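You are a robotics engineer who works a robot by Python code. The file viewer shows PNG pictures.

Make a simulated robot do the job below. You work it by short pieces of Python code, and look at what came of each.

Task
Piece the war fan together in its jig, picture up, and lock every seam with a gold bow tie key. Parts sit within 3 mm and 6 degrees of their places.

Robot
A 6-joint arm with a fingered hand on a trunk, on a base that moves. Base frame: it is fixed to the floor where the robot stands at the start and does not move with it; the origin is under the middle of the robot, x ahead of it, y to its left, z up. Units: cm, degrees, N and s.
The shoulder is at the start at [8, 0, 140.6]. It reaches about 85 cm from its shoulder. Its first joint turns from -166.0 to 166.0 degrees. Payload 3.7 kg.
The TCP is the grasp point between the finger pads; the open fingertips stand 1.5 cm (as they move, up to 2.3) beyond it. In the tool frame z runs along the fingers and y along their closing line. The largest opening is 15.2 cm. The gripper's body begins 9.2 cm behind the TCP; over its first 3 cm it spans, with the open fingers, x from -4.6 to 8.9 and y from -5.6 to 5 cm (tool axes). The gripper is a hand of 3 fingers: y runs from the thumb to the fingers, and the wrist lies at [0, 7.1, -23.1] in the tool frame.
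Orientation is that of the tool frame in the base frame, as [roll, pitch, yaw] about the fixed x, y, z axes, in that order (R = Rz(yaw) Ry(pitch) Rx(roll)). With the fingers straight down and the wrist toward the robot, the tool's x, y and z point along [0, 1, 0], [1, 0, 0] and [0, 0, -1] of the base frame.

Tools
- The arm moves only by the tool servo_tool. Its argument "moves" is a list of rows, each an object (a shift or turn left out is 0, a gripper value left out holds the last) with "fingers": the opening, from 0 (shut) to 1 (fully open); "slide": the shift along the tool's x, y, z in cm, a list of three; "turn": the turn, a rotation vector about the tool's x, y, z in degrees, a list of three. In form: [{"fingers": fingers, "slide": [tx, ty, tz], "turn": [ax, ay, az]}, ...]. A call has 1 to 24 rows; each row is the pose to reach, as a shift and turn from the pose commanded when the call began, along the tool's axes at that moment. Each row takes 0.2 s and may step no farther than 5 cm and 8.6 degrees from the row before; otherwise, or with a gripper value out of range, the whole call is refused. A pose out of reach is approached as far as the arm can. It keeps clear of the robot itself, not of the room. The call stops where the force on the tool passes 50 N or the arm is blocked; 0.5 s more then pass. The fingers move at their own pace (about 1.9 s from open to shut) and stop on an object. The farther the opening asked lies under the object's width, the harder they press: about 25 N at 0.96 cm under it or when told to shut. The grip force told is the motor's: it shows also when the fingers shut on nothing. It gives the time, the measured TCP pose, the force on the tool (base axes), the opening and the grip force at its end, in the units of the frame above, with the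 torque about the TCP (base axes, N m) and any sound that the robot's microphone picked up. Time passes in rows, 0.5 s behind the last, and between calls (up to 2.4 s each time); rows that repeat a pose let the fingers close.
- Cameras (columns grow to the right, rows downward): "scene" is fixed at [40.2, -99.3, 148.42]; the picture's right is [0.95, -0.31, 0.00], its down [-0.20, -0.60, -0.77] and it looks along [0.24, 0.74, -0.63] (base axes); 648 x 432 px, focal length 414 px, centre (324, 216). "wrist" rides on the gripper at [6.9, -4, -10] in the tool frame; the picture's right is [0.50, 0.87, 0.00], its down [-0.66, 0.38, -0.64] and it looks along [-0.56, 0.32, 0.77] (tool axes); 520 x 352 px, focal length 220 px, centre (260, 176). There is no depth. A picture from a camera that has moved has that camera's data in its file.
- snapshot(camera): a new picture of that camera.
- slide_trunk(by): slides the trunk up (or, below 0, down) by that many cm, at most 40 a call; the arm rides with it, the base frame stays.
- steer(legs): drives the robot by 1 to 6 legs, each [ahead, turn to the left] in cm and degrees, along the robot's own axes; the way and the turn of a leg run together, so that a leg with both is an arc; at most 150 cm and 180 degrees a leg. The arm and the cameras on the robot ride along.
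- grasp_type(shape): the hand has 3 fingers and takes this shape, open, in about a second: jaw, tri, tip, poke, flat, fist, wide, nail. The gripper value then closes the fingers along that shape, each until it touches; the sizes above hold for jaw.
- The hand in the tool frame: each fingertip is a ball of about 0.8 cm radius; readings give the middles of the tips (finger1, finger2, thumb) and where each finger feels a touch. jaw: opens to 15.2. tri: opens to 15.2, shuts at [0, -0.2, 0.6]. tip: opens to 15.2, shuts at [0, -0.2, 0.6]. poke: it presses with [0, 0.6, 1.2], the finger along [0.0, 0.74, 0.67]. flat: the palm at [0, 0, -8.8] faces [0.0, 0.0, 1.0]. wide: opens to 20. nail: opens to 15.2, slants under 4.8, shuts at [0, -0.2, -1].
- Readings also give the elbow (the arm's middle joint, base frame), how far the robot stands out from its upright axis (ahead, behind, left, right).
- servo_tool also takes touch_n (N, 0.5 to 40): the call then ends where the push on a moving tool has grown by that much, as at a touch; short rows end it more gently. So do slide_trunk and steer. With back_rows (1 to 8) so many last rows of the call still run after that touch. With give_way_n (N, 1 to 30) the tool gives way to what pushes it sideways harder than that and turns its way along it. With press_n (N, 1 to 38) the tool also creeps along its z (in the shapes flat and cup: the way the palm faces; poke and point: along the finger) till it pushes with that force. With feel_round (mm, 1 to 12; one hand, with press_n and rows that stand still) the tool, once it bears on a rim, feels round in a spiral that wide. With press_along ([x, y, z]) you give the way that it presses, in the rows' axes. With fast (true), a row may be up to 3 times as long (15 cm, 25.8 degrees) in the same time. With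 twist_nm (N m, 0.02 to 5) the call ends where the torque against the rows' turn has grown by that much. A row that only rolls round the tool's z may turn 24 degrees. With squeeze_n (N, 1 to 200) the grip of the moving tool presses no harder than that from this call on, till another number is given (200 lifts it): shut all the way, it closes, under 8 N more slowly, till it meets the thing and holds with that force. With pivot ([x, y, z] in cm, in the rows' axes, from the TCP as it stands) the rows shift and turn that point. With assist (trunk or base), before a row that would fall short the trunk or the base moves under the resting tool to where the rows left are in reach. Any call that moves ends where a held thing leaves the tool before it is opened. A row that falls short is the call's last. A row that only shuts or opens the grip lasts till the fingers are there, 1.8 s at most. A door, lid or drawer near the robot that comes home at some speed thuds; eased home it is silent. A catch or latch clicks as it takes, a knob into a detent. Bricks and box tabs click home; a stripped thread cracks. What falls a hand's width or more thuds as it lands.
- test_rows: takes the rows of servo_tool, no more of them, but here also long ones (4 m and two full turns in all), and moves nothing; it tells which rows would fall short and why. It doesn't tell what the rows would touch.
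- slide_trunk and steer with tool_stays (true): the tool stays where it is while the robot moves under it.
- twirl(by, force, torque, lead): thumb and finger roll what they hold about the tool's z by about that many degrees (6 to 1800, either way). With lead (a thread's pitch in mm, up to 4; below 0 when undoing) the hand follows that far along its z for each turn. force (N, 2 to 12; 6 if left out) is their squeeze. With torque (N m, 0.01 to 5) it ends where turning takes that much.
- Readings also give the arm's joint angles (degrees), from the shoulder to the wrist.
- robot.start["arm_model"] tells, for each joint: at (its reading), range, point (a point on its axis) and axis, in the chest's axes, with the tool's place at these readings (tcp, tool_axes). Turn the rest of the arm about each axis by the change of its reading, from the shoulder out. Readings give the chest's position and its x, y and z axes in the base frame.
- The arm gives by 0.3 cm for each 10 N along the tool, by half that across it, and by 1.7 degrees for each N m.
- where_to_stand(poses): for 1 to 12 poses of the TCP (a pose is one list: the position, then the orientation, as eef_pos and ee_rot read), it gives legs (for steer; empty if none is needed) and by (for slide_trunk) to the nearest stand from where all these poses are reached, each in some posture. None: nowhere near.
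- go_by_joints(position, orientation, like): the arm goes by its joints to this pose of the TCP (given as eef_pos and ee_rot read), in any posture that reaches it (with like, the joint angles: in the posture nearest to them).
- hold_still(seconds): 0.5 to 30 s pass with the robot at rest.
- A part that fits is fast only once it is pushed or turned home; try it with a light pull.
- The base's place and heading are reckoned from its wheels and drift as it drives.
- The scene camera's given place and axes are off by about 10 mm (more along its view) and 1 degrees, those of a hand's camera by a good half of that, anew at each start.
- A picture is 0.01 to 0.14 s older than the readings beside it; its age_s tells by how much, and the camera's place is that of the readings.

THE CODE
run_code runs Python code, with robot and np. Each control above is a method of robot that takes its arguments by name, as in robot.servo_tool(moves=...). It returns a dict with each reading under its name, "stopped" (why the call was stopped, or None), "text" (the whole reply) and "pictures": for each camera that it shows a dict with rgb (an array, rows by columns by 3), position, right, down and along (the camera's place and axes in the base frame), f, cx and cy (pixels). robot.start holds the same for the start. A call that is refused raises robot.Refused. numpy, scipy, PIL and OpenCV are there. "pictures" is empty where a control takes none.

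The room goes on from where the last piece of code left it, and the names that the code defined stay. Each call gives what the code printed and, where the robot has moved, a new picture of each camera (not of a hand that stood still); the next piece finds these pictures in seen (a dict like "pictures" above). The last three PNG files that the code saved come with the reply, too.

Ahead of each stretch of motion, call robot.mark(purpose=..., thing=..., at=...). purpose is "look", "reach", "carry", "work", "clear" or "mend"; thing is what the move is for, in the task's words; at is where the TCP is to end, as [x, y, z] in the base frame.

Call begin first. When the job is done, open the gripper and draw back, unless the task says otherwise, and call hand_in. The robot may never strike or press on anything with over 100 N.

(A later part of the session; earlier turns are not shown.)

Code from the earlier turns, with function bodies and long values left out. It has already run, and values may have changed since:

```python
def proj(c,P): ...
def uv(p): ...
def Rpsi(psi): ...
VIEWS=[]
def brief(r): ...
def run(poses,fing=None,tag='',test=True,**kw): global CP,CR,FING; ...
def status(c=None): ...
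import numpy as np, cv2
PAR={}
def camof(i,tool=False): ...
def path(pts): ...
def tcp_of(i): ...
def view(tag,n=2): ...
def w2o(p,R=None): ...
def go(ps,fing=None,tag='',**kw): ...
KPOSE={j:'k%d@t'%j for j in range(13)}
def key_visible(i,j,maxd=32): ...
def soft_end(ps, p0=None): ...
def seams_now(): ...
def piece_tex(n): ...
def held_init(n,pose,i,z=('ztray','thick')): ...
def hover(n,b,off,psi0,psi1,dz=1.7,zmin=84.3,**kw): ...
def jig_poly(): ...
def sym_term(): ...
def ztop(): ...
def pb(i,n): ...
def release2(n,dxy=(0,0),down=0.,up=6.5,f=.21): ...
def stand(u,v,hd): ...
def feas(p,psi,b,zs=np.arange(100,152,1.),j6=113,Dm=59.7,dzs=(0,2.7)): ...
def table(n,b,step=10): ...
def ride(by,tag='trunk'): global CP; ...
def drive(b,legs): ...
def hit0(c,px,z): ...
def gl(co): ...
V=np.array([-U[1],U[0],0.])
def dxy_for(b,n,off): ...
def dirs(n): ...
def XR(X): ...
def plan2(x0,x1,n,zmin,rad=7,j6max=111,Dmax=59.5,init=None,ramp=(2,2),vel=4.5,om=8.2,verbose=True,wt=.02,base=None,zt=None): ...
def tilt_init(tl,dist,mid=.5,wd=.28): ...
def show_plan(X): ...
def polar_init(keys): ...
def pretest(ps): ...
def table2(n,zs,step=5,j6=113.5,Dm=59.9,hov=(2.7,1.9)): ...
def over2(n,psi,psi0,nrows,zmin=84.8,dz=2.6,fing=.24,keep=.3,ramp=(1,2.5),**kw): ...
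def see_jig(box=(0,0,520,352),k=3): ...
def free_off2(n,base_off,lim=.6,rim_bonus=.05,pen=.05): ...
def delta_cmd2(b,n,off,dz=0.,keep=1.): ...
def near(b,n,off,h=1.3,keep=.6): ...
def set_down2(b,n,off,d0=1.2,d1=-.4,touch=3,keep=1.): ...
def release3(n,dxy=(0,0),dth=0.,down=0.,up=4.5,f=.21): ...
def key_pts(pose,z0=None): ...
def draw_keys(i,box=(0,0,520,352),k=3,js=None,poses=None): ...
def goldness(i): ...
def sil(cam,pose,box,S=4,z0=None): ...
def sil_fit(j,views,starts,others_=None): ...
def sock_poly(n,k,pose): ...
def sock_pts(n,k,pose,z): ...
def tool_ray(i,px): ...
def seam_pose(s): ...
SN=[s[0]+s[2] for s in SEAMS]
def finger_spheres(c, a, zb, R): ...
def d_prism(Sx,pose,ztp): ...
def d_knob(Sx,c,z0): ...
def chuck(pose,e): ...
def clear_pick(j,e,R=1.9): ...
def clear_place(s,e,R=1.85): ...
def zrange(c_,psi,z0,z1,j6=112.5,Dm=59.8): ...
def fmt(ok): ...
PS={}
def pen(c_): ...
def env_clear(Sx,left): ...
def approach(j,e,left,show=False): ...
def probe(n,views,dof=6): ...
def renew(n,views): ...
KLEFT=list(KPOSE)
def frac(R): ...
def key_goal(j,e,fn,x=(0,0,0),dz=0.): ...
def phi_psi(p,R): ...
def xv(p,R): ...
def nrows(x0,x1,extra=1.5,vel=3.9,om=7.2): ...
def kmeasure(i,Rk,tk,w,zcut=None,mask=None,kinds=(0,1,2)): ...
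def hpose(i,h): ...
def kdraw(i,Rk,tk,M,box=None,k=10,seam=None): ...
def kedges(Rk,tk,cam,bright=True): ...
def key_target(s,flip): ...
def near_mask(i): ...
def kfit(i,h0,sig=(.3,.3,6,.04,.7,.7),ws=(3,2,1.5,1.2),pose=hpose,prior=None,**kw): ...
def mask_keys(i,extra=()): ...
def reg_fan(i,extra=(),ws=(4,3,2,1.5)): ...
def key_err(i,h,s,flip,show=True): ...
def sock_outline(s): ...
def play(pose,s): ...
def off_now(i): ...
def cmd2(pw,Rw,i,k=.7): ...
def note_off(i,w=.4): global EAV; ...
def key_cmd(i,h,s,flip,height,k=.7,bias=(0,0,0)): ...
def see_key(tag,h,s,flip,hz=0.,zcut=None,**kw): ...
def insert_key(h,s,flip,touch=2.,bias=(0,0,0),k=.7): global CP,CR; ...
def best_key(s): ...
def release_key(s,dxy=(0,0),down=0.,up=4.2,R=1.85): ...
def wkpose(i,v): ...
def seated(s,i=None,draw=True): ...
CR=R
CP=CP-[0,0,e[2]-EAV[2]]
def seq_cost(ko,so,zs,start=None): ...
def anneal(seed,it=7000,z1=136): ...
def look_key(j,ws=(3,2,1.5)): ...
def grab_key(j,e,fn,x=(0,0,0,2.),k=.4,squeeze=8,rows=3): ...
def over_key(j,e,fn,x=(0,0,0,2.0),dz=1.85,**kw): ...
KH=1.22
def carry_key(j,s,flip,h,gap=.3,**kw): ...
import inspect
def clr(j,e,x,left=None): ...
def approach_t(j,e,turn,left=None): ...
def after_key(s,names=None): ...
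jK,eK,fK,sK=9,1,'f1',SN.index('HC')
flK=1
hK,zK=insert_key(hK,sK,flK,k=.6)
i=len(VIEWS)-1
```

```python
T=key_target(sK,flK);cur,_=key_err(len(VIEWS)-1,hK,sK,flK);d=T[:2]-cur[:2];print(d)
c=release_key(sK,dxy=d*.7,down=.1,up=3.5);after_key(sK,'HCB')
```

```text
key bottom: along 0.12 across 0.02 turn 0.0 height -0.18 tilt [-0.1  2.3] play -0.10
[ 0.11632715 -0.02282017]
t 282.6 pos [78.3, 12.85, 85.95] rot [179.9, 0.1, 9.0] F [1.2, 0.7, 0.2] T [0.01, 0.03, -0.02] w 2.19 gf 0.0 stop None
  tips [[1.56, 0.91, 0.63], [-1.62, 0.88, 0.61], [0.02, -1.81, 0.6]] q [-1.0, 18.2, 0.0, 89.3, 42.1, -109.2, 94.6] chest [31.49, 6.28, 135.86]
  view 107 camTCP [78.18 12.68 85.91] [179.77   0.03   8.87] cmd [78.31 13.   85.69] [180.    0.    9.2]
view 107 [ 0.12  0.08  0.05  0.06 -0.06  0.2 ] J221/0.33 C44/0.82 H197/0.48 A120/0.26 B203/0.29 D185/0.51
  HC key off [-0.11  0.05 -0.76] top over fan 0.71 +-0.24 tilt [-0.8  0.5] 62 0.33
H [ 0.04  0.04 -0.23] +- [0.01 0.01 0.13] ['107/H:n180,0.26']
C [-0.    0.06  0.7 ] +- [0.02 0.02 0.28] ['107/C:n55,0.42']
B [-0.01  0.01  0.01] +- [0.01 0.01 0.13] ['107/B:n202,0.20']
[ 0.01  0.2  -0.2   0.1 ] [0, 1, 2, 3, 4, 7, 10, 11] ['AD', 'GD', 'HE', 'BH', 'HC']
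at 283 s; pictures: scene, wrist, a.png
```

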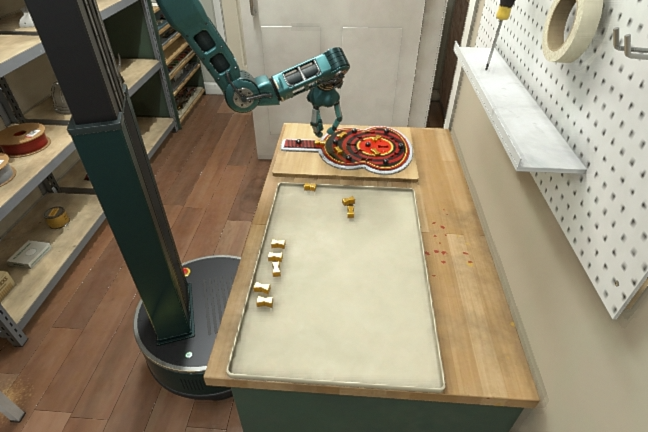

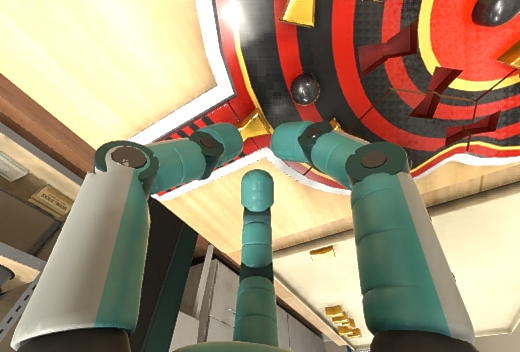

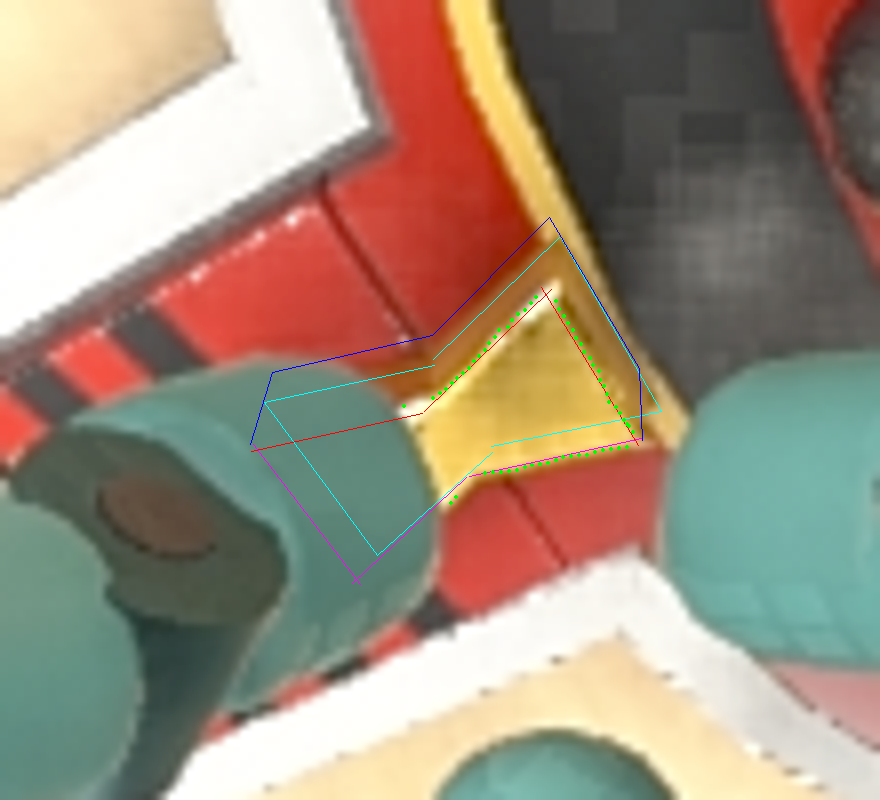

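```python
renew('H',[107]);renew('C',[107]);seams_now()
j=7
for i in (98,103,105,107):
    if key_visible(i,j,10):
        P_=PAR[KPOSE[j]].copy();v0=np.r_[P_,PAR['ztray'][0]+PAR['key'][3],0,0]
        v,M,rms,sd=kfit(i,v0,sig=(.2,.2,5,.02,.05,.05),ws=(2.5,2,1.5),pose=wkpose);print(i,(v[:3]-P_).round(2),len(M),round(rms,2))
P7=PAR[KPOSE[7]].copy();print(P7,uv(P7[:2]),chuck(P7,0),chuck(P7,1))
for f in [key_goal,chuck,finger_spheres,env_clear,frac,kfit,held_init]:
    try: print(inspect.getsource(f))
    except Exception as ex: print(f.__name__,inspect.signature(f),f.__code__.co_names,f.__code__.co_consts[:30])
```

```text
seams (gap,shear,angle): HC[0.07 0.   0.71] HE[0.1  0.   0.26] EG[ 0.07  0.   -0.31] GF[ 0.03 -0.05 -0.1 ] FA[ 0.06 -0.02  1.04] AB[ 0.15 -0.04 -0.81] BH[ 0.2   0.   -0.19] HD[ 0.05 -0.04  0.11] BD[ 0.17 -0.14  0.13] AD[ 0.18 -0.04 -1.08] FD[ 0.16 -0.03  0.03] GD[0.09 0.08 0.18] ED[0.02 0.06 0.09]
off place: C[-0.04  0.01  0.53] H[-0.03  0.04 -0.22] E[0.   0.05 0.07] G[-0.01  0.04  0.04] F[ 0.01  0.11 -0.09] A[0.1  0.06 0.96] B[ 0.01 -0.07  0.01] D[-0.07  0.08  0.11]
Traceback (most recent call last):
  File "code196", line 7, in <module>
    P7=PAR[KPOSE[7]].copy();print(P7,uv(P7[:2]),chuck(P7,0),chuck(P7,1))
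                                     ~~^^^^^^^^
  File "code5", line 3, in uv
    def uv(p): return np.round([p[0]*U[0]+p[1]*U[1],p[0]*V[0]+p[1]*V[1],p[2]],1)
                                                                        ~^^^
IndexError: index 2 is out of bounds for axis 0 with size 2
at 283 s; pictures: none, as the robot has not moved
```

```python
for i in (93,94,98,99,103,104,105,107):
    P_=PAR[KPOSE[7]].copy();v0=np.r_[P_,PAR['ztray'][0]+PAR['key'][3],0,0]
    try:
        v,M,rms,sd=kfit(i,v0,sig=(.2,.2,5,.02,.05,.05),ws=(2.5,2,1.5),pose=wkpose);print(i,key_visible(i,7,10),(v[:3]-P_).round(2),len(M),round(rms,2))
    except Exception as ex: print(i,ex)
P7=PAR[KPOSE[7]].copy();print(P7,uv(np.r_[P7[:2],0]),chuck(P7,0),chuck(P7,1))
```

```text
93 False [-0.02  0.   -1.29] 68 0.16
94 False [-0.   -0.08  0.32] 84 0.29
98 False [-0.05 -0.    0.05] 113 0.22
99 False [-0.04 -0.   -0.08] 108 0.19
103 False [ 0.05 -0.05  2.13] 104 0.4
104 False [ 0.06 -0.03  0.57] 92 0.27
105 False [-0.04  0.08 -0.91] 72 0.44
107 False [-0.01  0.17 -0.15] 50 0.45
[ 68.06590205  -7.0250825  -29.69182154] [65.6 19.6  0. ] (array([68.84773406, -7.47088371]), np.float64(-29.691821541670826)) (array([67.28407005, -6.5792813 ]), np.float64(150.30817845832917))
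at 283 s; pictures: none, as the robot has not moved
```

```python
a7=P7[2];ea=np.array([np.cos(np.radians(a7)),np.sin(np.radians(a7))]);eb=np.array([-ea[1],ea[0]]);zb=PAR['ztray'][0]+KH
for c_ in (1.45,1.6,1.7,1.8):
  for R_ in (2.77,3.1,3.25):
    for tn in (0,4):
        S_=finger_spheres(P7[:2]-c_*eb,a7+30+tn,zb,R_);cl=env_clear(S_,[7,10,11]);t_=(S_[[0,8],:2]-P7[:2])@np.c_[ea,eb]
        print(c_,R_,tn,{k:round(float(v),2) for k,v in cl.items() if v<1.5},t_.round(2).tolist())
g=np.r_[P7[:2]-1.6*eb,zb+.6];p,R=w2o(g,Rpsi(a7+30));print(phi_psi(p,R))
```

```text
1.45 2.77 0 {7: 0.0, 'wall': 0.03} [[2.4, -0.07], [-2.4, -0.07]]
1.45 2.77 4 {7: -0.1, 'wall': 0.19} [[2.3, 0.1], [-2.49, -0.24]]
1.45 3.1 0 {7: 0.29, 'wall': -0.16} [[2.68, 0.1], [-2.68, 0.1]]
1.45 3.1 4 {7: 0.17, 'wall': 0.01} [[2.57, 0.28], [-2.79, -0.09]]
1.45 3.25 0 {7: 0.42, 'wall': -0.24} [[2.81, 0.18], [-2.81, 0.17]]
1.45 3.25 4 {7: 0.3, 'wall': -0.07} [[2.69, 0.37], [-2.92, -0.03]]
1.6 2.77 0 {7: 0.0, 'wall': 0.18} [[2.4, -0.22], [-2.4, -0.22]]
1.6 2.77 4 {7: -0.1, 'wall': 0.33} [[2.3, -0.05], [-2.49, -0.39]]
1.6 3.1 0 {7: 0.29, 'wall': -0.02} [[2.68, -0.05], [-2.68, -0.05]]
1.6 3.1 4 {7: 0.17, 'wall': 0.15} [[2.57, 0.13], [-2.79, -0.24]]
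1.6 3.25 0 {7: 0.42, 'wall': -0.1} [[2.81, 0.02], [-2.81, 0.02]]
1.6 3.25 4 {7: 0.3, 'wall': 0.07} [[2.69, 0.22], [-2.92, -0.18]]
1.7 2.77 0 {7: 0.0, 'wall': 0.27} [[2.4, -0.32], [-2.4, -0.32]]
1.7 2.77 4 {7: -0.1, 'wall': 0.42} [[2.3, -0.15], [-2.49, -0.49]]
1.7 3.1 0 {7: 0.29, 'wall': 0.08} [[2.68, -0.15], [-2.68, -0.15]]
1.7 3.1 4 {7: 0.17, 'wall': 0.25} [[2.57, 0.03], [-2.79, -0.34]]
1.7 3.25 0 {7: 0.42, 'wall': -0.01} [[2.81, -0.07], [-2.81, -0.08]]
1.7 3.25 4 {7: 0.3, 'wall': 0.17} [[2.69, 0.12], [-2.92, -0.28]]
1.8 2.77 0 {7: 0.0, 'wall': 0.36} [[2.4, -0.41], [-2.4, -0.41]]
1.8 2.77 4 {7: -0.1, 'wall': 0.51} [[2.3, -0.25], [-2.49, -0.59]]
1.8 3.1 0 {7: 0.29, 'wall': 0.18} [[2.68, -0.25], [-2.68, -0.25]]
1.8 3.1 4 {7: 0.17, 'wall': 0.35} [[2.57, -0.07], [-2.79, -0.44]]
1.8 3.25 0 {7: 0.42, 'wall': 0.09} [[2.81, -0.17], [-2.81, -0.17]]
1.8 3.25 4 {7: 0.3, 'wall': 0.27} [[2.69, 0.02], [-2.92, -0.38]]
0.6971639741991957
at 283 s; pictures: none, as the robot has not moved
```

```python
def over_goal(g,Rg,Rf,dz=1.85,**kw):
    p,R=cmd2(g+[0,0,dz],Rg,len(VIEWS)-1,0.);x0,x1=xv(CP,CR),xv(p,R)
    ps,X=plan2(x0,x1,kw.pop('n',None) or nrows(x0,x1),84.9,ramp=(1.2,2.6),j6max=112.3,Dmax=59.7,rad=4,**kw);ps[-1]=(p,R);ps=soft_end(ps)
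    if not pretest(ps): show_plan(X);raise RuntimeError('short')
    robot.mark(purpose='reach',thing='gold bow tie key',at=list(w2o(g)))
    r=go(ps,frac(Rf),tag='overK');c=view('overK');status(c);return c
jK=7;g7=np.r_[P7[:2]-1.8*eb,zb+.6];R7=Rpsi(a7+32)
c=over_goal(g7,R7,3.05);vK=look_key(7);print(off_now(c['i']))
```

```text
plan2 n15 cost 6.9 step 1.8/6.9 Dmax 48.3 j6 109 j7 -141..-94 el 102 tilt 0 z 82.0-86.0
every row is in reach
t 286.3 pos [67.18, -8.44, 82.21] rot [-179.8, -0.2, -87.2] F [0.2, 0.9, -0.3] T [0.0, 0.0, 0.0] w 4.61 gf 0.1 stop None
  tips [[2.68, 1.49, 0.61], [-2.62, 1.56, 0.6], [0.0, -3.13, 0.64]] q [34.2, -7.3, 0.0, 113.1, 24.4, -73.6, 141.6] chest [31.48, 6.28, 135.86]
  view 108 camTCP [67.22 -8.26 82.29] [-179.81   -0.16  -87.23] cmd [67.19 -8.27 82.01] [180.    0.  -87.2]
view [-0.04 -0.04 -0.03 -0.04 -0.02  0.05] ['108/C:n51,0.17', '108/H:n30,0.40', '108/B:n59,0.61', '108/J:n51,0.15'] 
 key 7 sil [ 0.   -0.08 -1.48] edges [-0.02  0.04 -0.13] 158 0.38
[ 0.02056208  0.03571235 -0.25081826 -0.01755256]
at 286 s; pictures: scene, wrist, b.png
```

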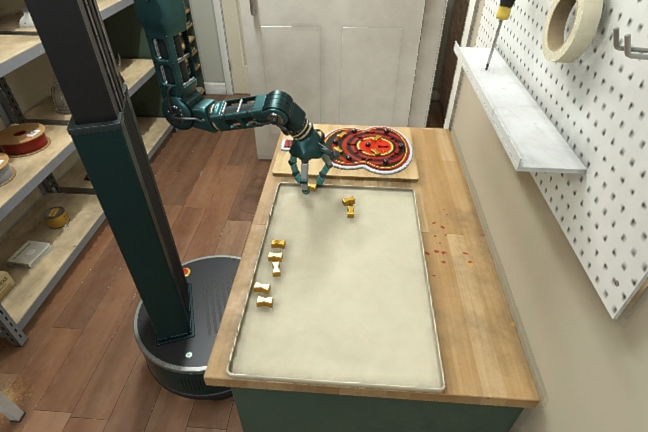

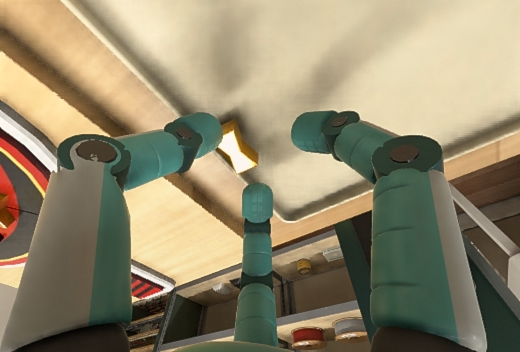

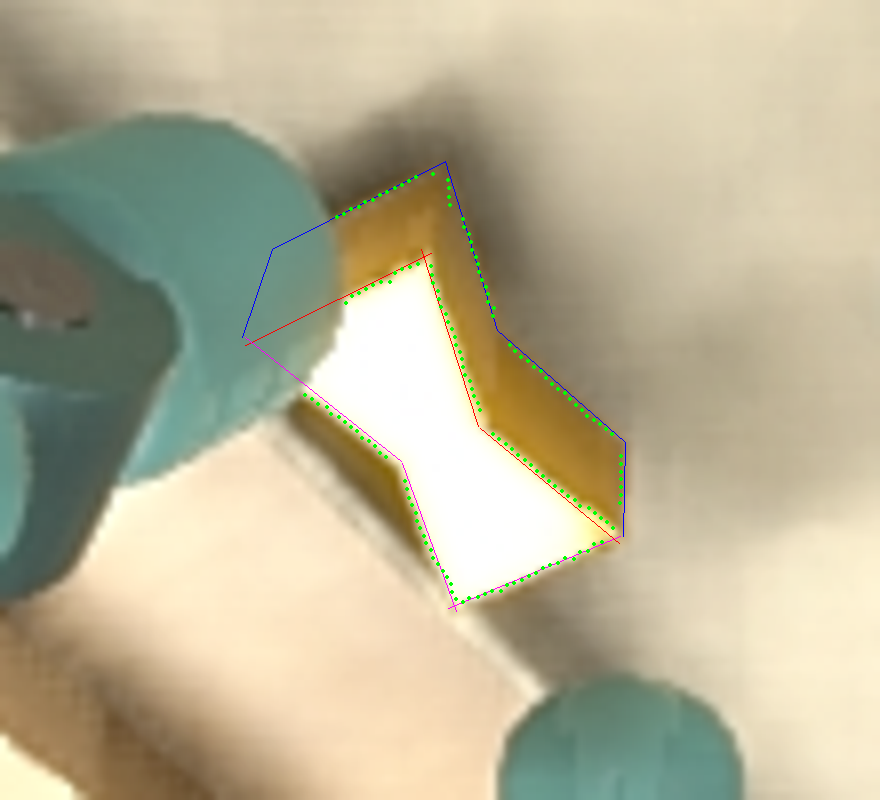

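```python
i=len(VIEWS)-1;p,R=cmd2(g7,R7,i,.7)
r=run(path([(p+[0,0,1.2],R,2),(p,R,3)]),tag='downK7',touch_n=2.5)
if not r['stopped']:
    r=run([(CP,CR)]*2,fing=frac(2.2),tag='pinchK7',squeeze_n=8)
c=view('pinchK7');status(c);print(r.get('touch'));vK=look_key(7)
```

```text
t 289.0 pos [66.94, -8.51, 80.37] rot [-179.8, -0.3, -87.1] F [0.7, 0.2, 0.2] T [0.01, -0.03, 0.02] w 3.46 gf 8.2 stop None
  tips [[1.23, 0.86, 0.16], [-2.24, 1.21, 0.67], [0.0, -2.6, 0.59]] q [34.5, -7.7, 0.0, 109.3, 25.2, -70.0, 139.3] chest [31.49, 6.27, 135.86]
  view 109 camTCP [67.17 -8.33 80.32] [-179.78   -0.18  -87.01] cmd [67.2  -8.38 80.12] [180.     0.   -87.29]
[None, [-1.83, 0.78, 0.65], [-0.34, -2.1, 0.63]]
view [-0.06 -0.13 -0.    0.01 -0.    0.01] ['109/C:n24,0.45', '109/H:n13,0.19', '109/B:n62,0.69', '109/J:n46,0.11'] 
 key 7 sil [-0.57  0.15  6.29] edges [-0.08 -0.09 -0.28] 152 0.43
at 289 s; pictures: scene, wrist, b.png
```

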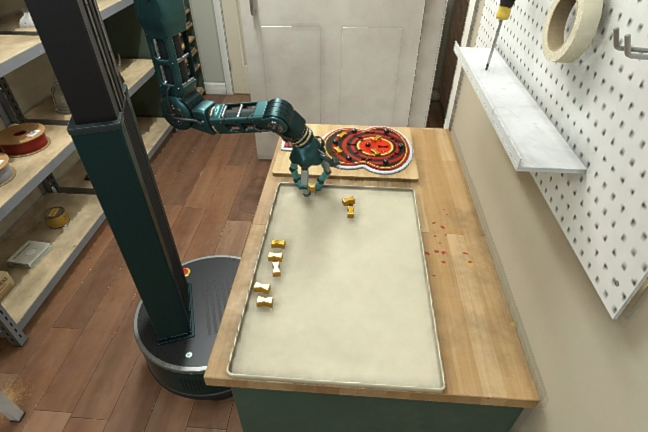

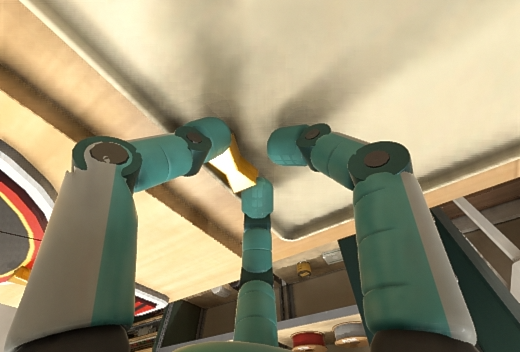

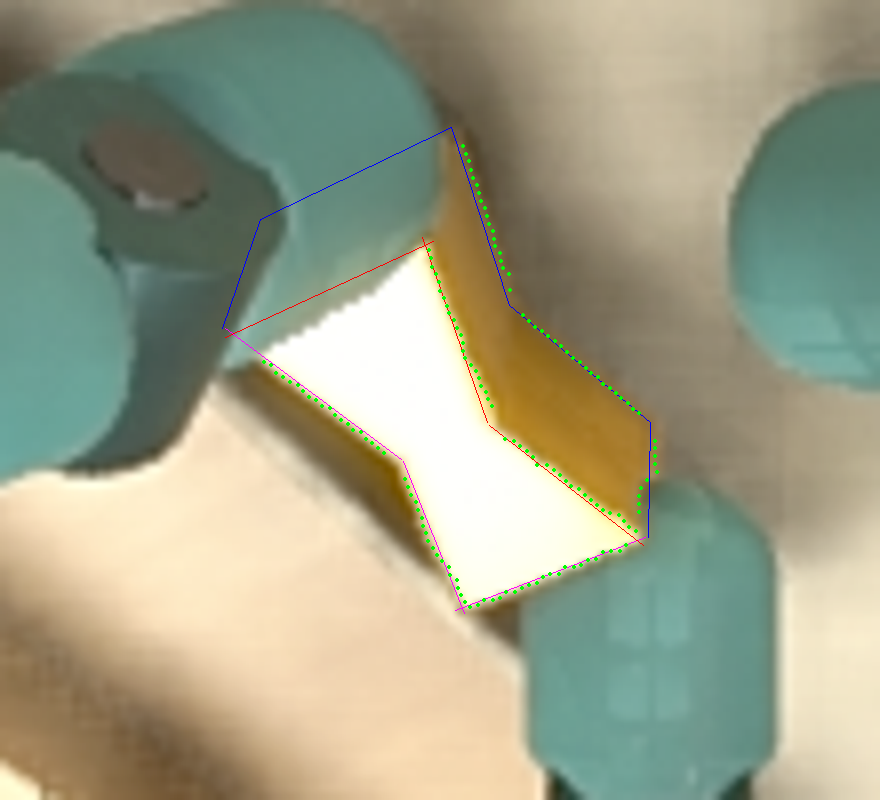

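```python
PAR[KPOSE[7]][:]=vK
dv=-1.8*np.r_[V[:2],0];p1=CP+dv+[0,0,.03]
robot.mark(purpose='work',thing='gold bow tie key',at=list(p1))
r=run(path([(p1,CR,4)]),tag='slideK7',touch_n=6);brief(r);print(r.get('touch'))
c=view('slidK7');PAR[KPOSE[7]][:2]+=dv[:2];vK=look_key(7)
```

```text
t 290.2 pos [66.44, -10.13, 80.36] rot [-179.8, -0.2, -87.1] F [-0.7, -0.3, -0.7] T [0.0, 0.01, 0.01] w 3.44 gf 8.3 stop None
  tips [[1.19, 0.71, 0.12], [-2.09, 1.24, 0.58], [0.0, -2.6, 0.59]] q [38.3, -6.9, 0.0, 108.5, 27.2, -71.6, 135.8] chest [31.48, 6.26, 135.86]
[None, [-1.81, 0.67, 0.63], [-0.28, -2.04, 0.63]]
view [ 0.02 -0.06  0.05 -0.03 -0.06  0.02] ['110/H:n19,0.23', '110/B:n38,0.94', '110/J:n35,0.10'] 
 key 7 sil [-0.05 -0.02 -0.2 ] edges [-0.    0.06  0.42] 146 0.29
at 290 s; pictures: scene, wrist, b.png
```

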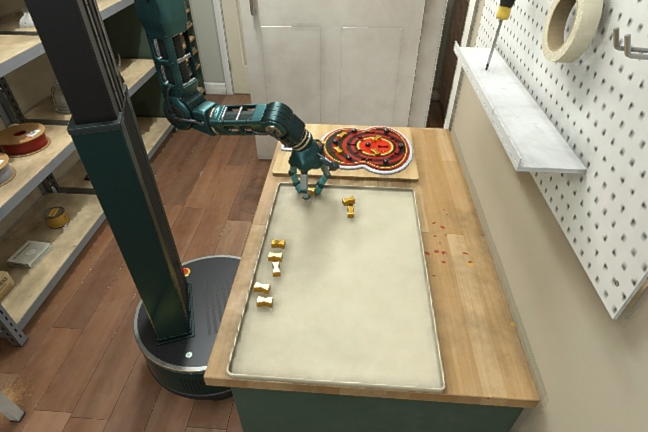

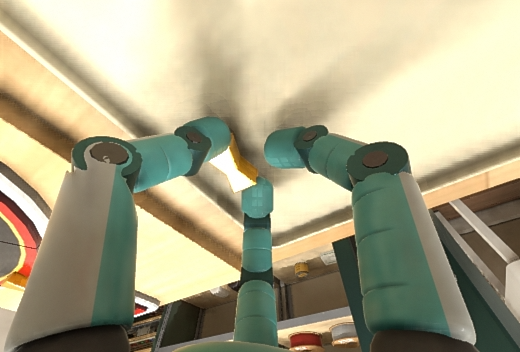

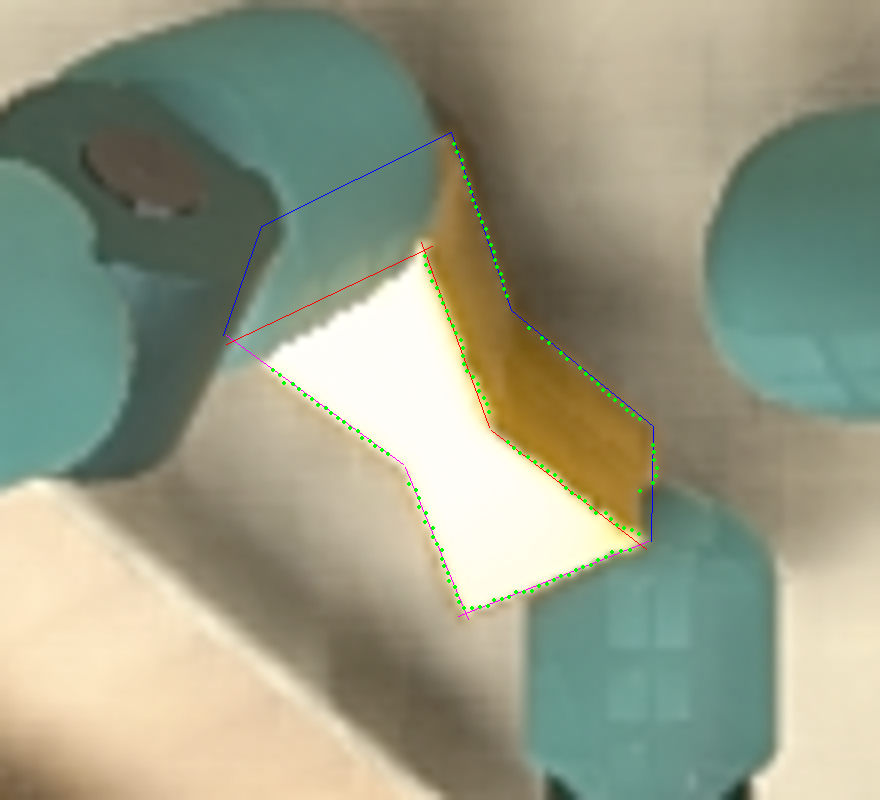

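```python
PAR[KPOSE[7]][:]=vK
jK,eK,fK,sK,flK=7,1,'f2',SN.index('EG'),1
print(PS[sK,0,fK][0],fmt(PS[sK,0,fK][1]))
xK=approach(jK,eK,KLEFT,True)
g,Rg=key_goal(jK,eK,fK,xK,1.85);p,R=cmd2(g,Rg,len(VIEWS)-1,.3)
from scipy.spatial.transform import Rotation as Rot_, Slerp
sl=Slerp([0,1],Rot_.from_matrix([CR,R]))
def mid(t,z): return (np.r_[CP[:2]*(1-t)+p[:2]*t,z],sl(t).as_matrix())
z0=CP[2];ps=[(CP,CR),(CP+[0,0,.05],CR),(CP+[0,0,.7],CR),mid(.06,z0+1.6),mid(.25,p[2]+.1),mid(.48,p[2]+.1),mid(.7,p[2]+.1),mid(.9,p[2]),(p,R)]
fg=[frac(3.15)]*4+[frac(2.9),frac(2.5),frac(xK[3]),frac(xK[3]),frac(xK[3])]
print(pretest(ps),np.degrees(np.linalg.norm(Rot_.from_matrix(R@CR.T).as_rotvec())))
robot.mark(purpose='reach',thing='gold bow tie key',at=list(w2o(g-[0,0,1.85])))
r=run(ps,fing=fg,tag='overK7');c=view('overK7');status(c);vK=look_key(7)
```

```text
28 106-137
key 7 end 1 shift [-0.  0.] turn 0.0 R 1.92 {7: 0.37, 'wall': 0.37}
every row is in reach
True 28.168389071314024
t 293.3 pos [66.59, -8.12, 82.34] rot [-179.9, -0.4, -59.2] F [0.4, 0.3, 0.1] T [-0.03, 0.01, 0.03] w 2.42 gf 3.7 stop None
  tips [[1.47, 0.82, 0.39], [-1.45, 0.77, 0.34], [-0.04, -1.88, 0.51]] q [38.8, -3.9, 0.0, 109.8, 37.3, -90.2, 114.5] chest [31.49, 6.28, 135.86]
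  view 111 camTCP [66.48 -7.95 82.32] [-179.99   -0.17  -59.24] cmd [66.55 -8.02 82.01] [180.     0.   -59.12]
view [ 0.04 -0.09 -0.02 -0.01 -0.01  0.06] ['111/C:n66,0.08', '111/J:n41,0.10'] 
 key 7 sil [ 0.1   0.09 -0.  ] edges [0.13 0.06 1.89] 142 0.6
at 293 s; pictures: scene, wrist, b.png
```

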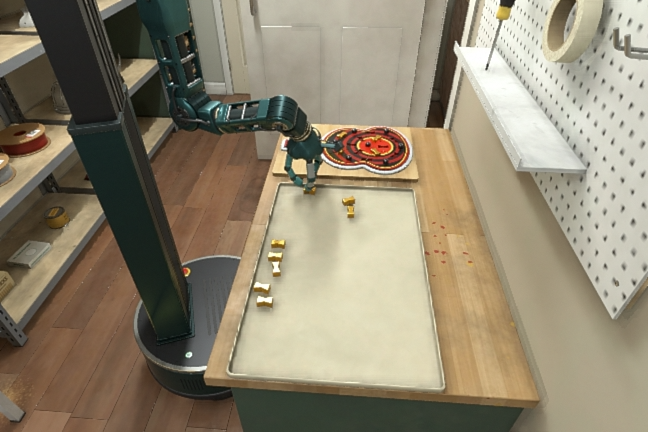

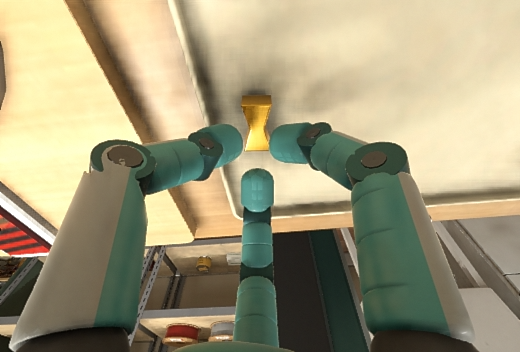

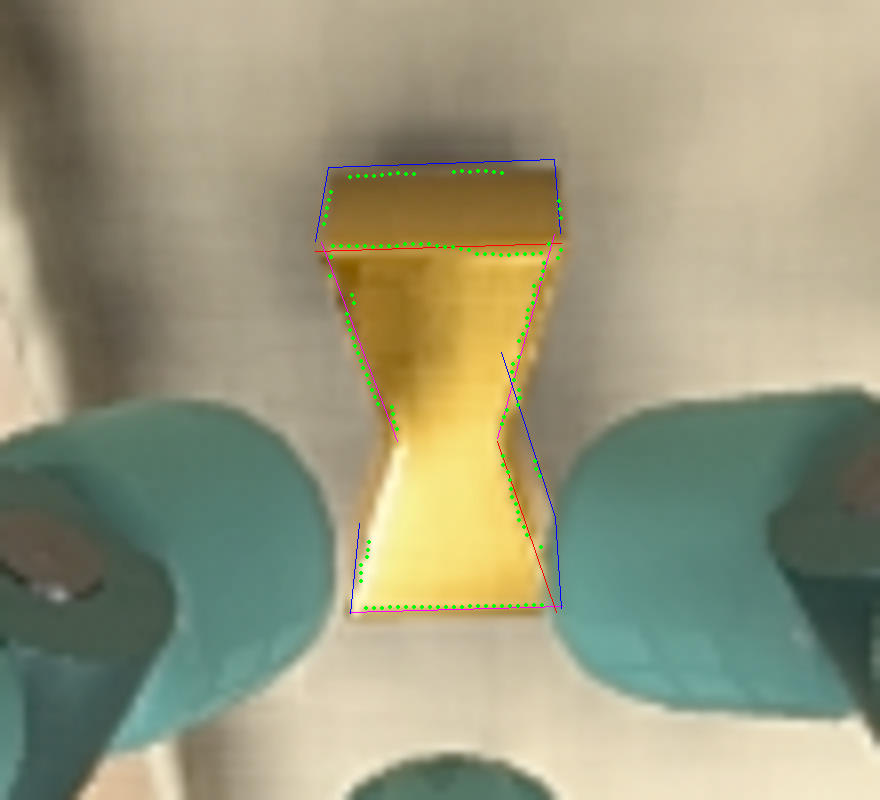

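```python
r=robot.hold_still(seconds=.5);print(r['text'])
c=view('overK7b');vK=look_key(7)
```

```text
time: 293.8
eef_pos: [66.58, -8.12, 82.33]
ee_rot: [-180.0, -0.2, -59.3]
wrist_force: [0.2, -0.2, -0.6]
mean force: [0.01, -0.17, 0.19]
torque: [-0.01, 0.0, -0.03]
gripper_width: 2.28
grip_force: 0.0
shape: tip
fingertips: [[1.7, 1.05, 0.6], [-1.71, 0.99, 0.54], [-0.03, -1.99, 0.59]]
joint angles: [38.8, -3.9, 0.0, 109.8, 37.3, -90.2, 114.6]
elbow: [40.17, 4.73, 101.48]
trunk travel left (down, up): [-71.9, 12.1]
robot x, y, heading: [31.45, 6.49, -1.2]
stands out: [45.2, 26.8, 30.4, 30.4]
chest position: [31.49, 6.27, 135.86]
chest axes: [[0.9998, -0.0221, 0.0], [0.0221, 0.9998, 0.0], [0.0, 0.0, 1.0]]
view [ 0.06 -0.04  0.01  0.01  0.    0.02] ['112/C:n65,0.10', '112/J:n41,0.10'] 
 key 7 sil [0.1  0.09 0.68] edges [0.12 0.07 1.59] 162 0.63
at 294 s; pictures: scene, wrist, b.png
```

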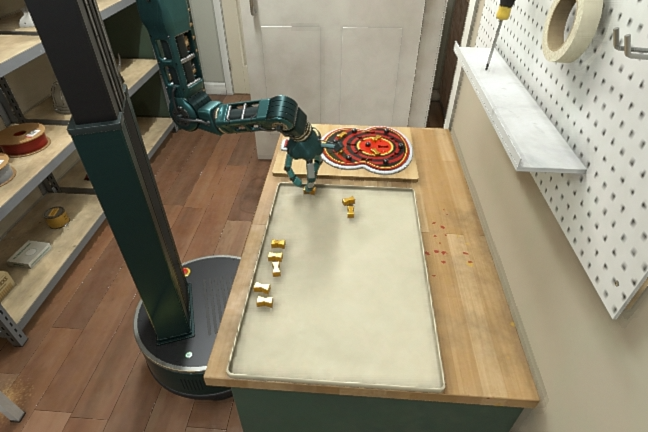

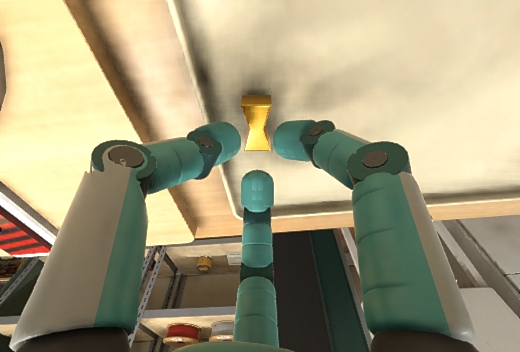

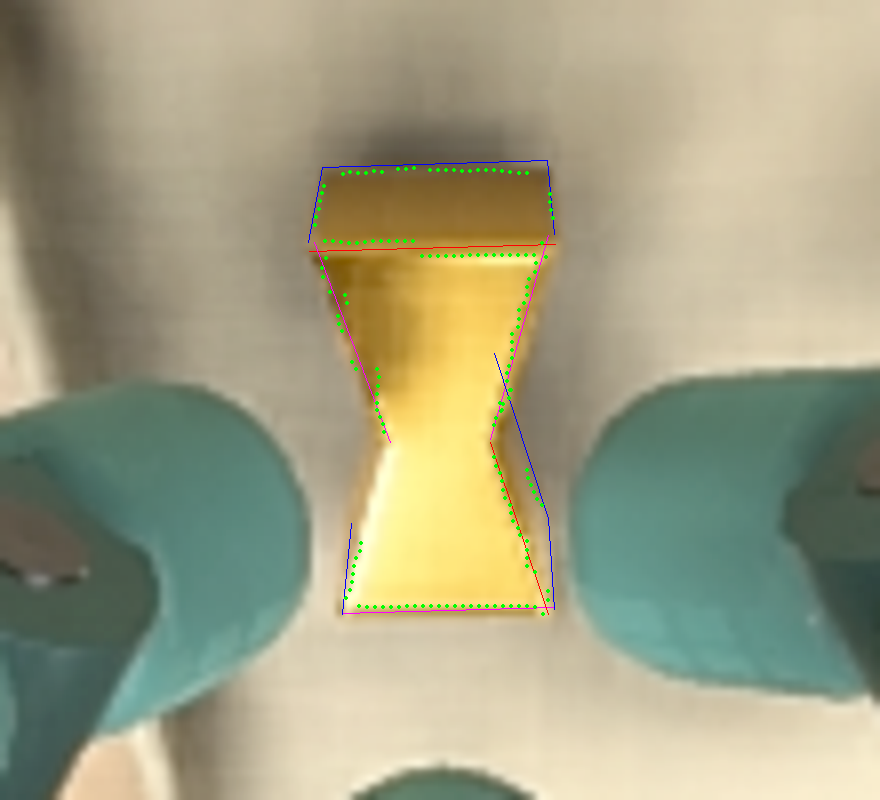

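```python
PAR[KPOSE[jK]][:]=PAR[KPOSE[jK]]+[.08,.06,.6];print(off_now(len(VIEWS)-1));hK=grab_key(jK,eK,fK,xK,k=.6);print(hK)
```

```text
[ 0.04817639  0.00290584 -0.29077069  0.16979997]
t 296.6 pos [66.35, -8.27, 80.29] rot [179.9, -0.2, -58.4] F [0.2, 0.7, -0.8] T [0.0, 0.01, -0.01] w 1.06 gf 7.7 stop None
  tips [[1.1, 0.71, 0.56], [-1.13, 0.56, 0.64], [0.02, -1.28, 0.61]] q [39.1, -4.0, 0.0, 105.7, 37.7, -87.6, 111.1] chest [31.48, 6.28, 135.86]
  view 113 camTCP [66.4  -8.   80.39] [-179.99   -0.19  -58.42] cmd [66.63 -8.02 80.1 ] [180.     0.   -58.41]
[[0.65, 0.34, 0.5], [-0.62, 0.28, 0.56], [0.22, -0.68, 0.54]]
view [-0.05 -0.04 -0.03  0.    0.01  0.02] held [  0.95  -0.62 119.85   0.26   0.     0.  ] -> [  0.9   -0.51 121.28   0.26  -0.63  -0.74] 138 4.46
[  0.89750262  -0.5084572  121.27640798   0.264862    -0.6262575   -0.74468423]
at 297 s; pictures: scene, wrist, b.png
```

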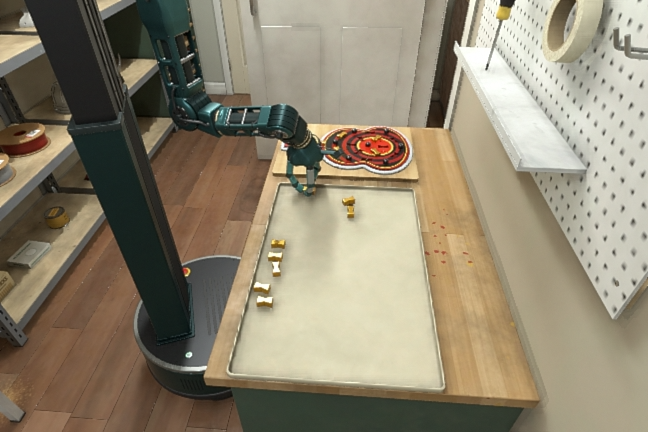

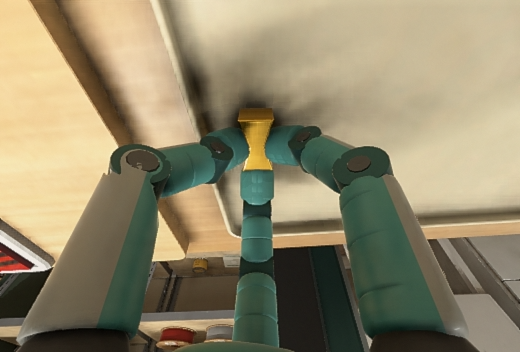

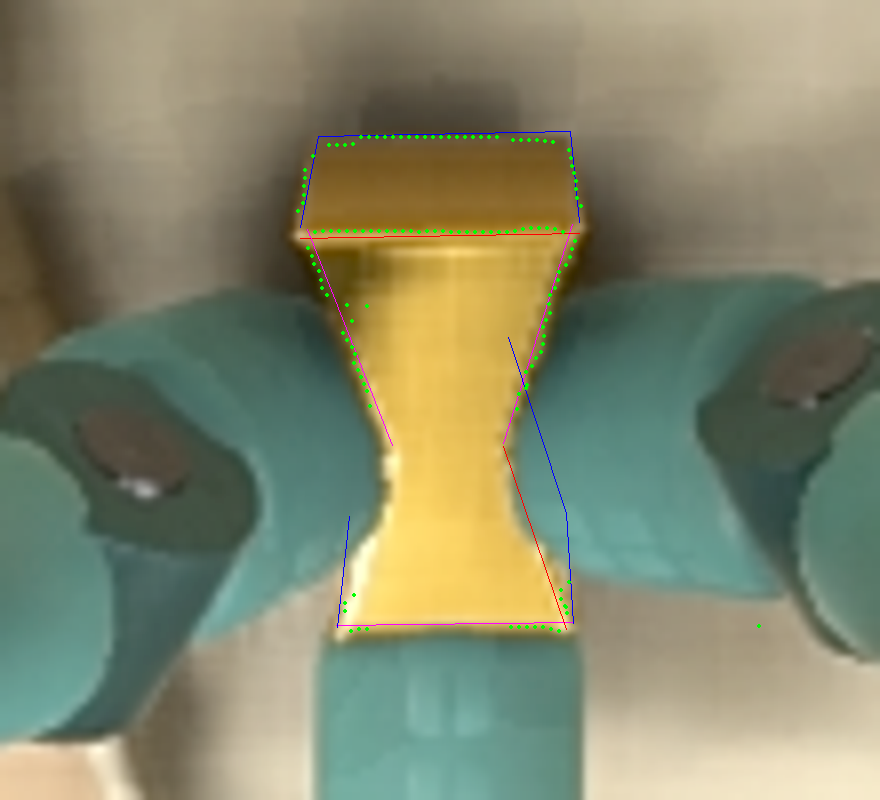

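```python
_kmeasure0=kmeasure
def kmeasure(i,Rk,tk,w,**kw):
    M=_kmeasure0(i,Rk,tk,w,**kw);cam=camof(i)
    return [m for m in M if np.linalg.norm(proj(cam,(Rk@m[0]+tk)[None])[0]-m[1])<w+1]
i=len(VIEWS)-1;hK,M,rms,sd=kfit(i,hK,sig=(.3,.3,6,.1,.3,.3),ws=(2.5,2,1.5,1.2));print(hK.round(2),len(M),rms,kfit.dil);kdraw(i,*hpose(i,hK),M,k=8).save('b.png')
hK,zK=carry_key(jK,sK,flK,hK)
```

```text
[  0.88  -0.5  121.17   0.3   -0.73  -1.01] 133 0.42242961941618035 [ 0.62208648 -0.21510935]
plan2 n12 cost 5.6 step 3.4/0.3 Dmax 57.6 j6 91 j7 -145..-114 el 102 tilt 0 z 82.2-86.8
every row is in reach
t 300.3 pos [94.84, 15.83, 82.95] rot [179.8, -0.1, -54.4] F [-0.4, -0.1, -0.2] T [0.01, -0.01, 0.0] w 1.13 gf 7.6 stop None
  tips [[1.1, 0.71, 0.56], [-1.13, 0.56, 0.64], [0.02, -1.28, 0.61]] q [-7.8, 38.9, 0.0, 46.7, 23.4, -52.0, 142.0] chest [31.5, 6.28, 135.86]
[[0.69, 0.26, 0.59], [-0.54, 0.25, 0.64], [0.14, -0.59, 0.64]]
view 114 [-0.01  0.03  0.08  0.11 -0.06 -0.  ] J123/0.16 C49/0.10 H105/0.44 E89/0.23 G118/0.36 F56/0.24 B193/0.17 D131/0.24
  held [  0.89  -0.49 121.83   0.3   -2.08  -1.04] 130 0.45 [0.36 0.16]
  key bottom: along -0.21 across -0.02 turn 0.9 height 0.27 tilt [2.5 0.3] play -0.15
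  e [ 0.15  0.11 -0.17 -0.14]
at 300 s; pictures: scene, wrist, b.png, a.png
```

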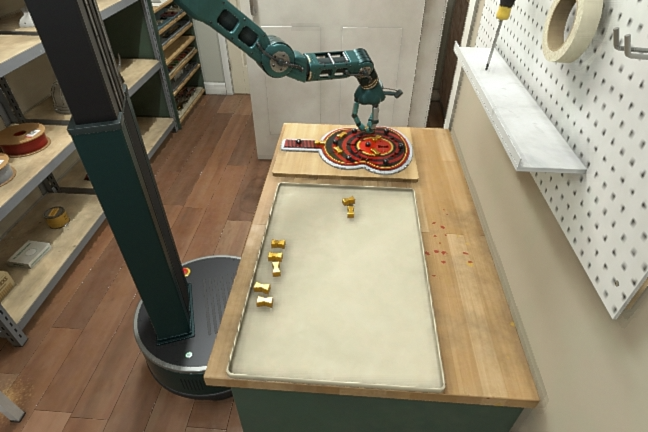

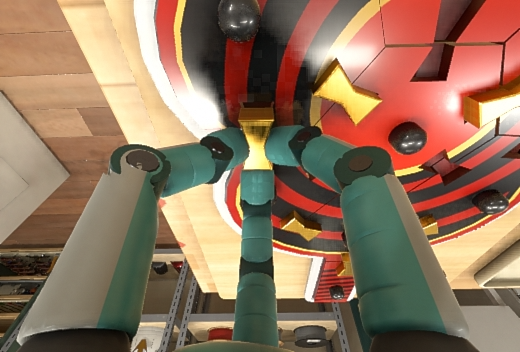

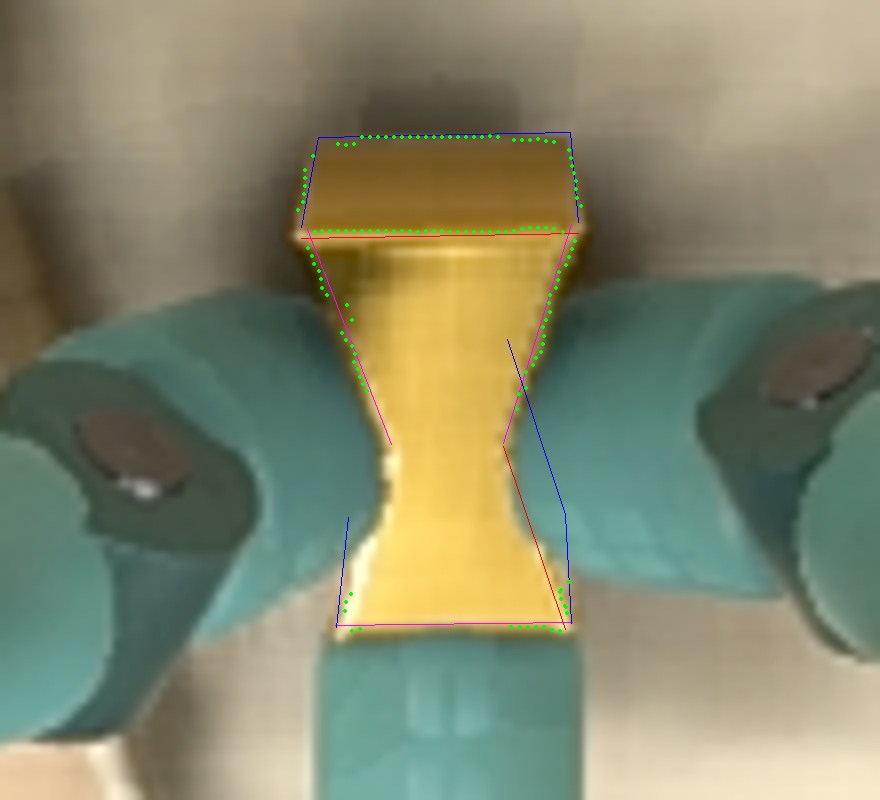

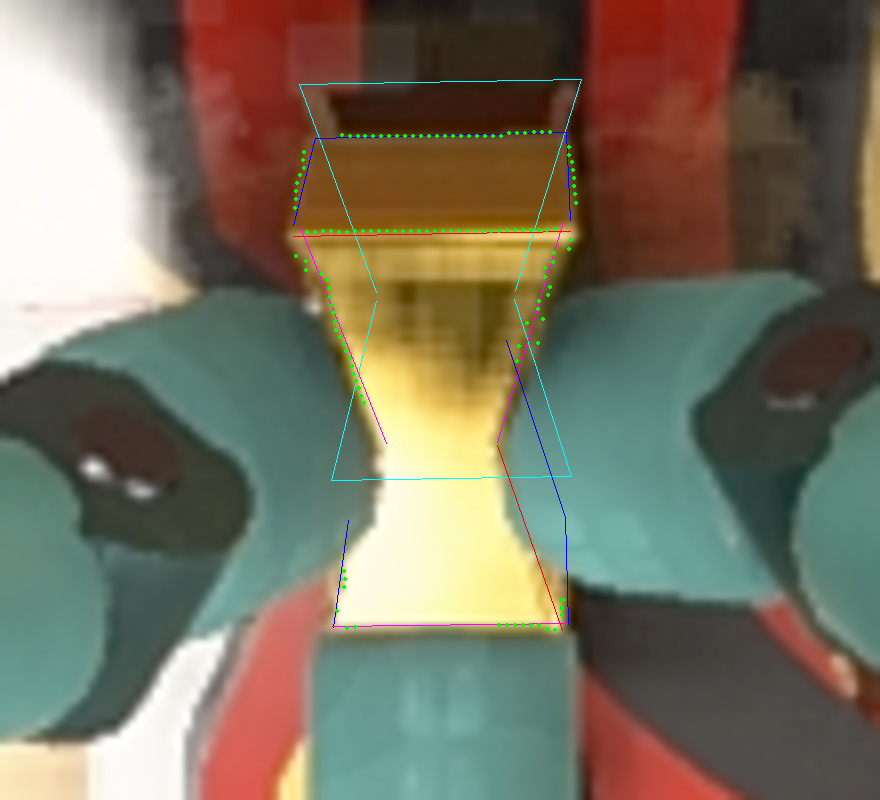

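```python
hK,zK=insert_key(hK,sK,flK,k=.7)
```

```text
STOPPED stopped in row 6: the force on the tool changed by as much as was asked; the commanded pose now lies on the row's line, as far along as the tool got
view 115 [-0.06 -0.03  0.06  0.03  0.01 -0.03] J109/0.21 C50/0.12 H105/0.39 E86/0.35 G111/0.45 F80/0.18 B181/0.25 D139/0.26
  held [  0.91  -0.47 121.22   0.31  -2.11   0.62] 85 0.51 [0.71 0.  ]
  key bottom: along 0.09 across 0.04 turn -0.6 height -0.10 tilt [1.6 1.6] play -0.03
t 302.0 pos [95.12, 15.76, 82.81] rot [179.9, 0.0, -55.2] F [0.3, -0.2, 0.0] T [0.0, 0.01, 0.01] w 1.14 gf 8.1 stop stopped in row 6: the force on the tool changed by as much as was asked; the commanded pose now lies on the row's line, as far along as the tool got
  tips [[1.1, 0.71, 0.56], [-1.13, 0.56, 0.64], [-0.02, -1.3, 0.51]] q [-7.8, 40.0, 0.0, 43.8, 23.4, -49.9, 142.1] chest [31.47, 6.27, 135.85]
[[0.69, 0.34, 0.59], [-0.56, 0.33, 0.57], [0.17, -0.76, 0.55]]
at 302 s; pictures: scene, wrist, a.png
```

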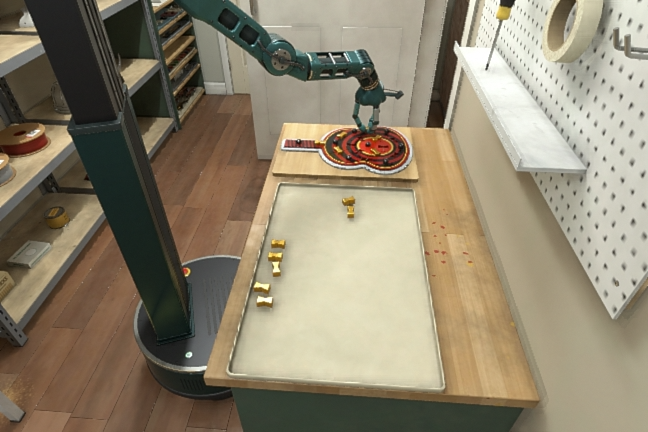

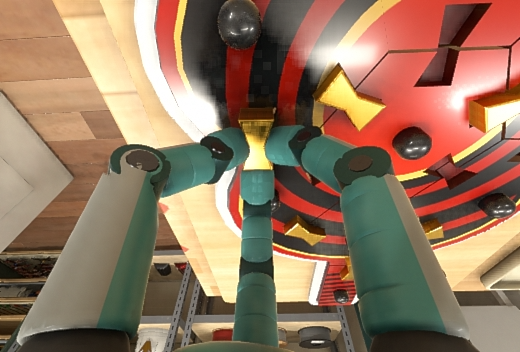

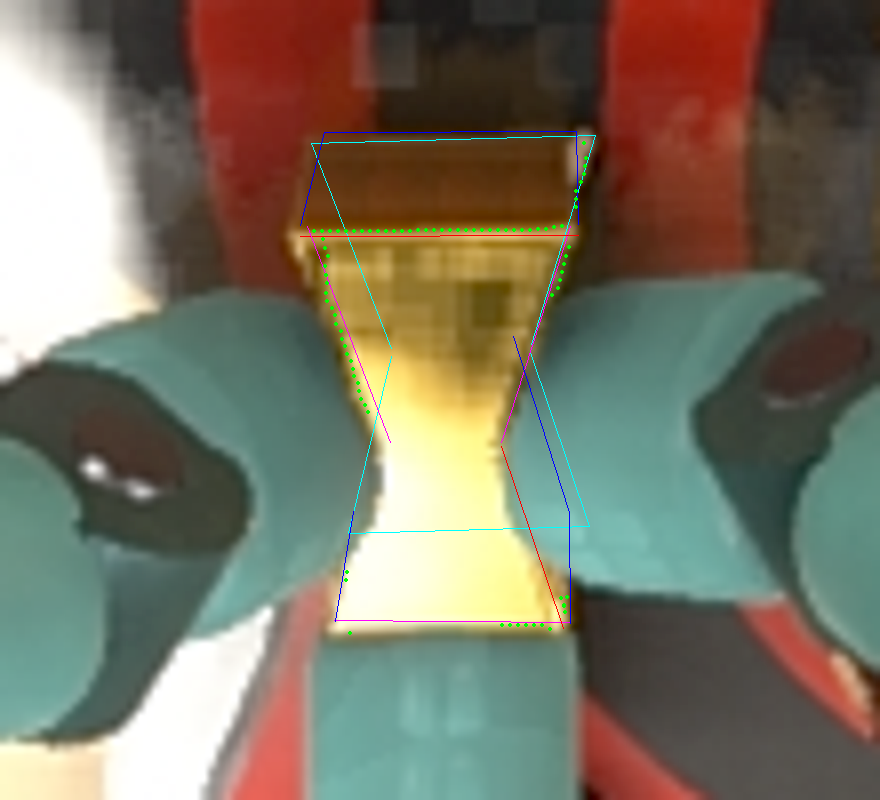

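```python
i=len(VIEWS)-1;hP=np.array([0.89,-0.49,121.83,0.3,-2.08,-1.04])
for h_ in (hP,np.r_[hP[:4],0,0],np.r_[hP[:4],-1,-.5]): key_err(i,h_,sK,flK)
print(tcp_of(i)[0],CP,off_now(i))
for n in 'EG': probe(n,[i],3);probe(n,[i-1],3)
from PIL import Image
im=Image.fromarray(VIEWS[i]['rgb'] if 'rgb' in VIEWS[i] else seen['wrist']['rgb']).crop((225,92,290,140)).resize((65*14,48*14),Image.BICUBIC)
a=np.asarray(im).astype(float);a=255*(a/255)**.55;Image.fromarray(a.astype(np.uint8)).save('c.png')
```

```text
key bottom: along 0.05 across 0.09 turn 0.0 height -0.09 tilt [2.5 0.2] play -0.02
  key bottom: along 0.11 across 0.12 turn 0.0 height -0.09 tilt [ 0.2 -0.1] play -0.07
  key bottom: along 0.08 across 0.11 turn 0.0 height -0.09 tilt [1.3 0.1] play -0.04
[95.27003013 15.49680336 82.59161027] [95.13752809 15.88987723 82.42430217] [ 0.025262    0.07559136 -0.1673081  -0.0825239 ]
E [ 0.03 -0.01  0.14] +- [0.02 0.01 0.3 ] ['115/E:n85,0.21']
E [ 0.01  0.01 -0.09] +- [0.02 0.02 0.35] ['114/E:n88,0.14']
G [ 0.04 -0.03 -0.23] +- [0.01 0.01 0.16] ['115/G:n120,0.37']
G [-0.02  0.02 -0.03] +- [0.01 0.01 0.15] ['114/G:n117,0.31']
at 302 s; pictures: c.png
```

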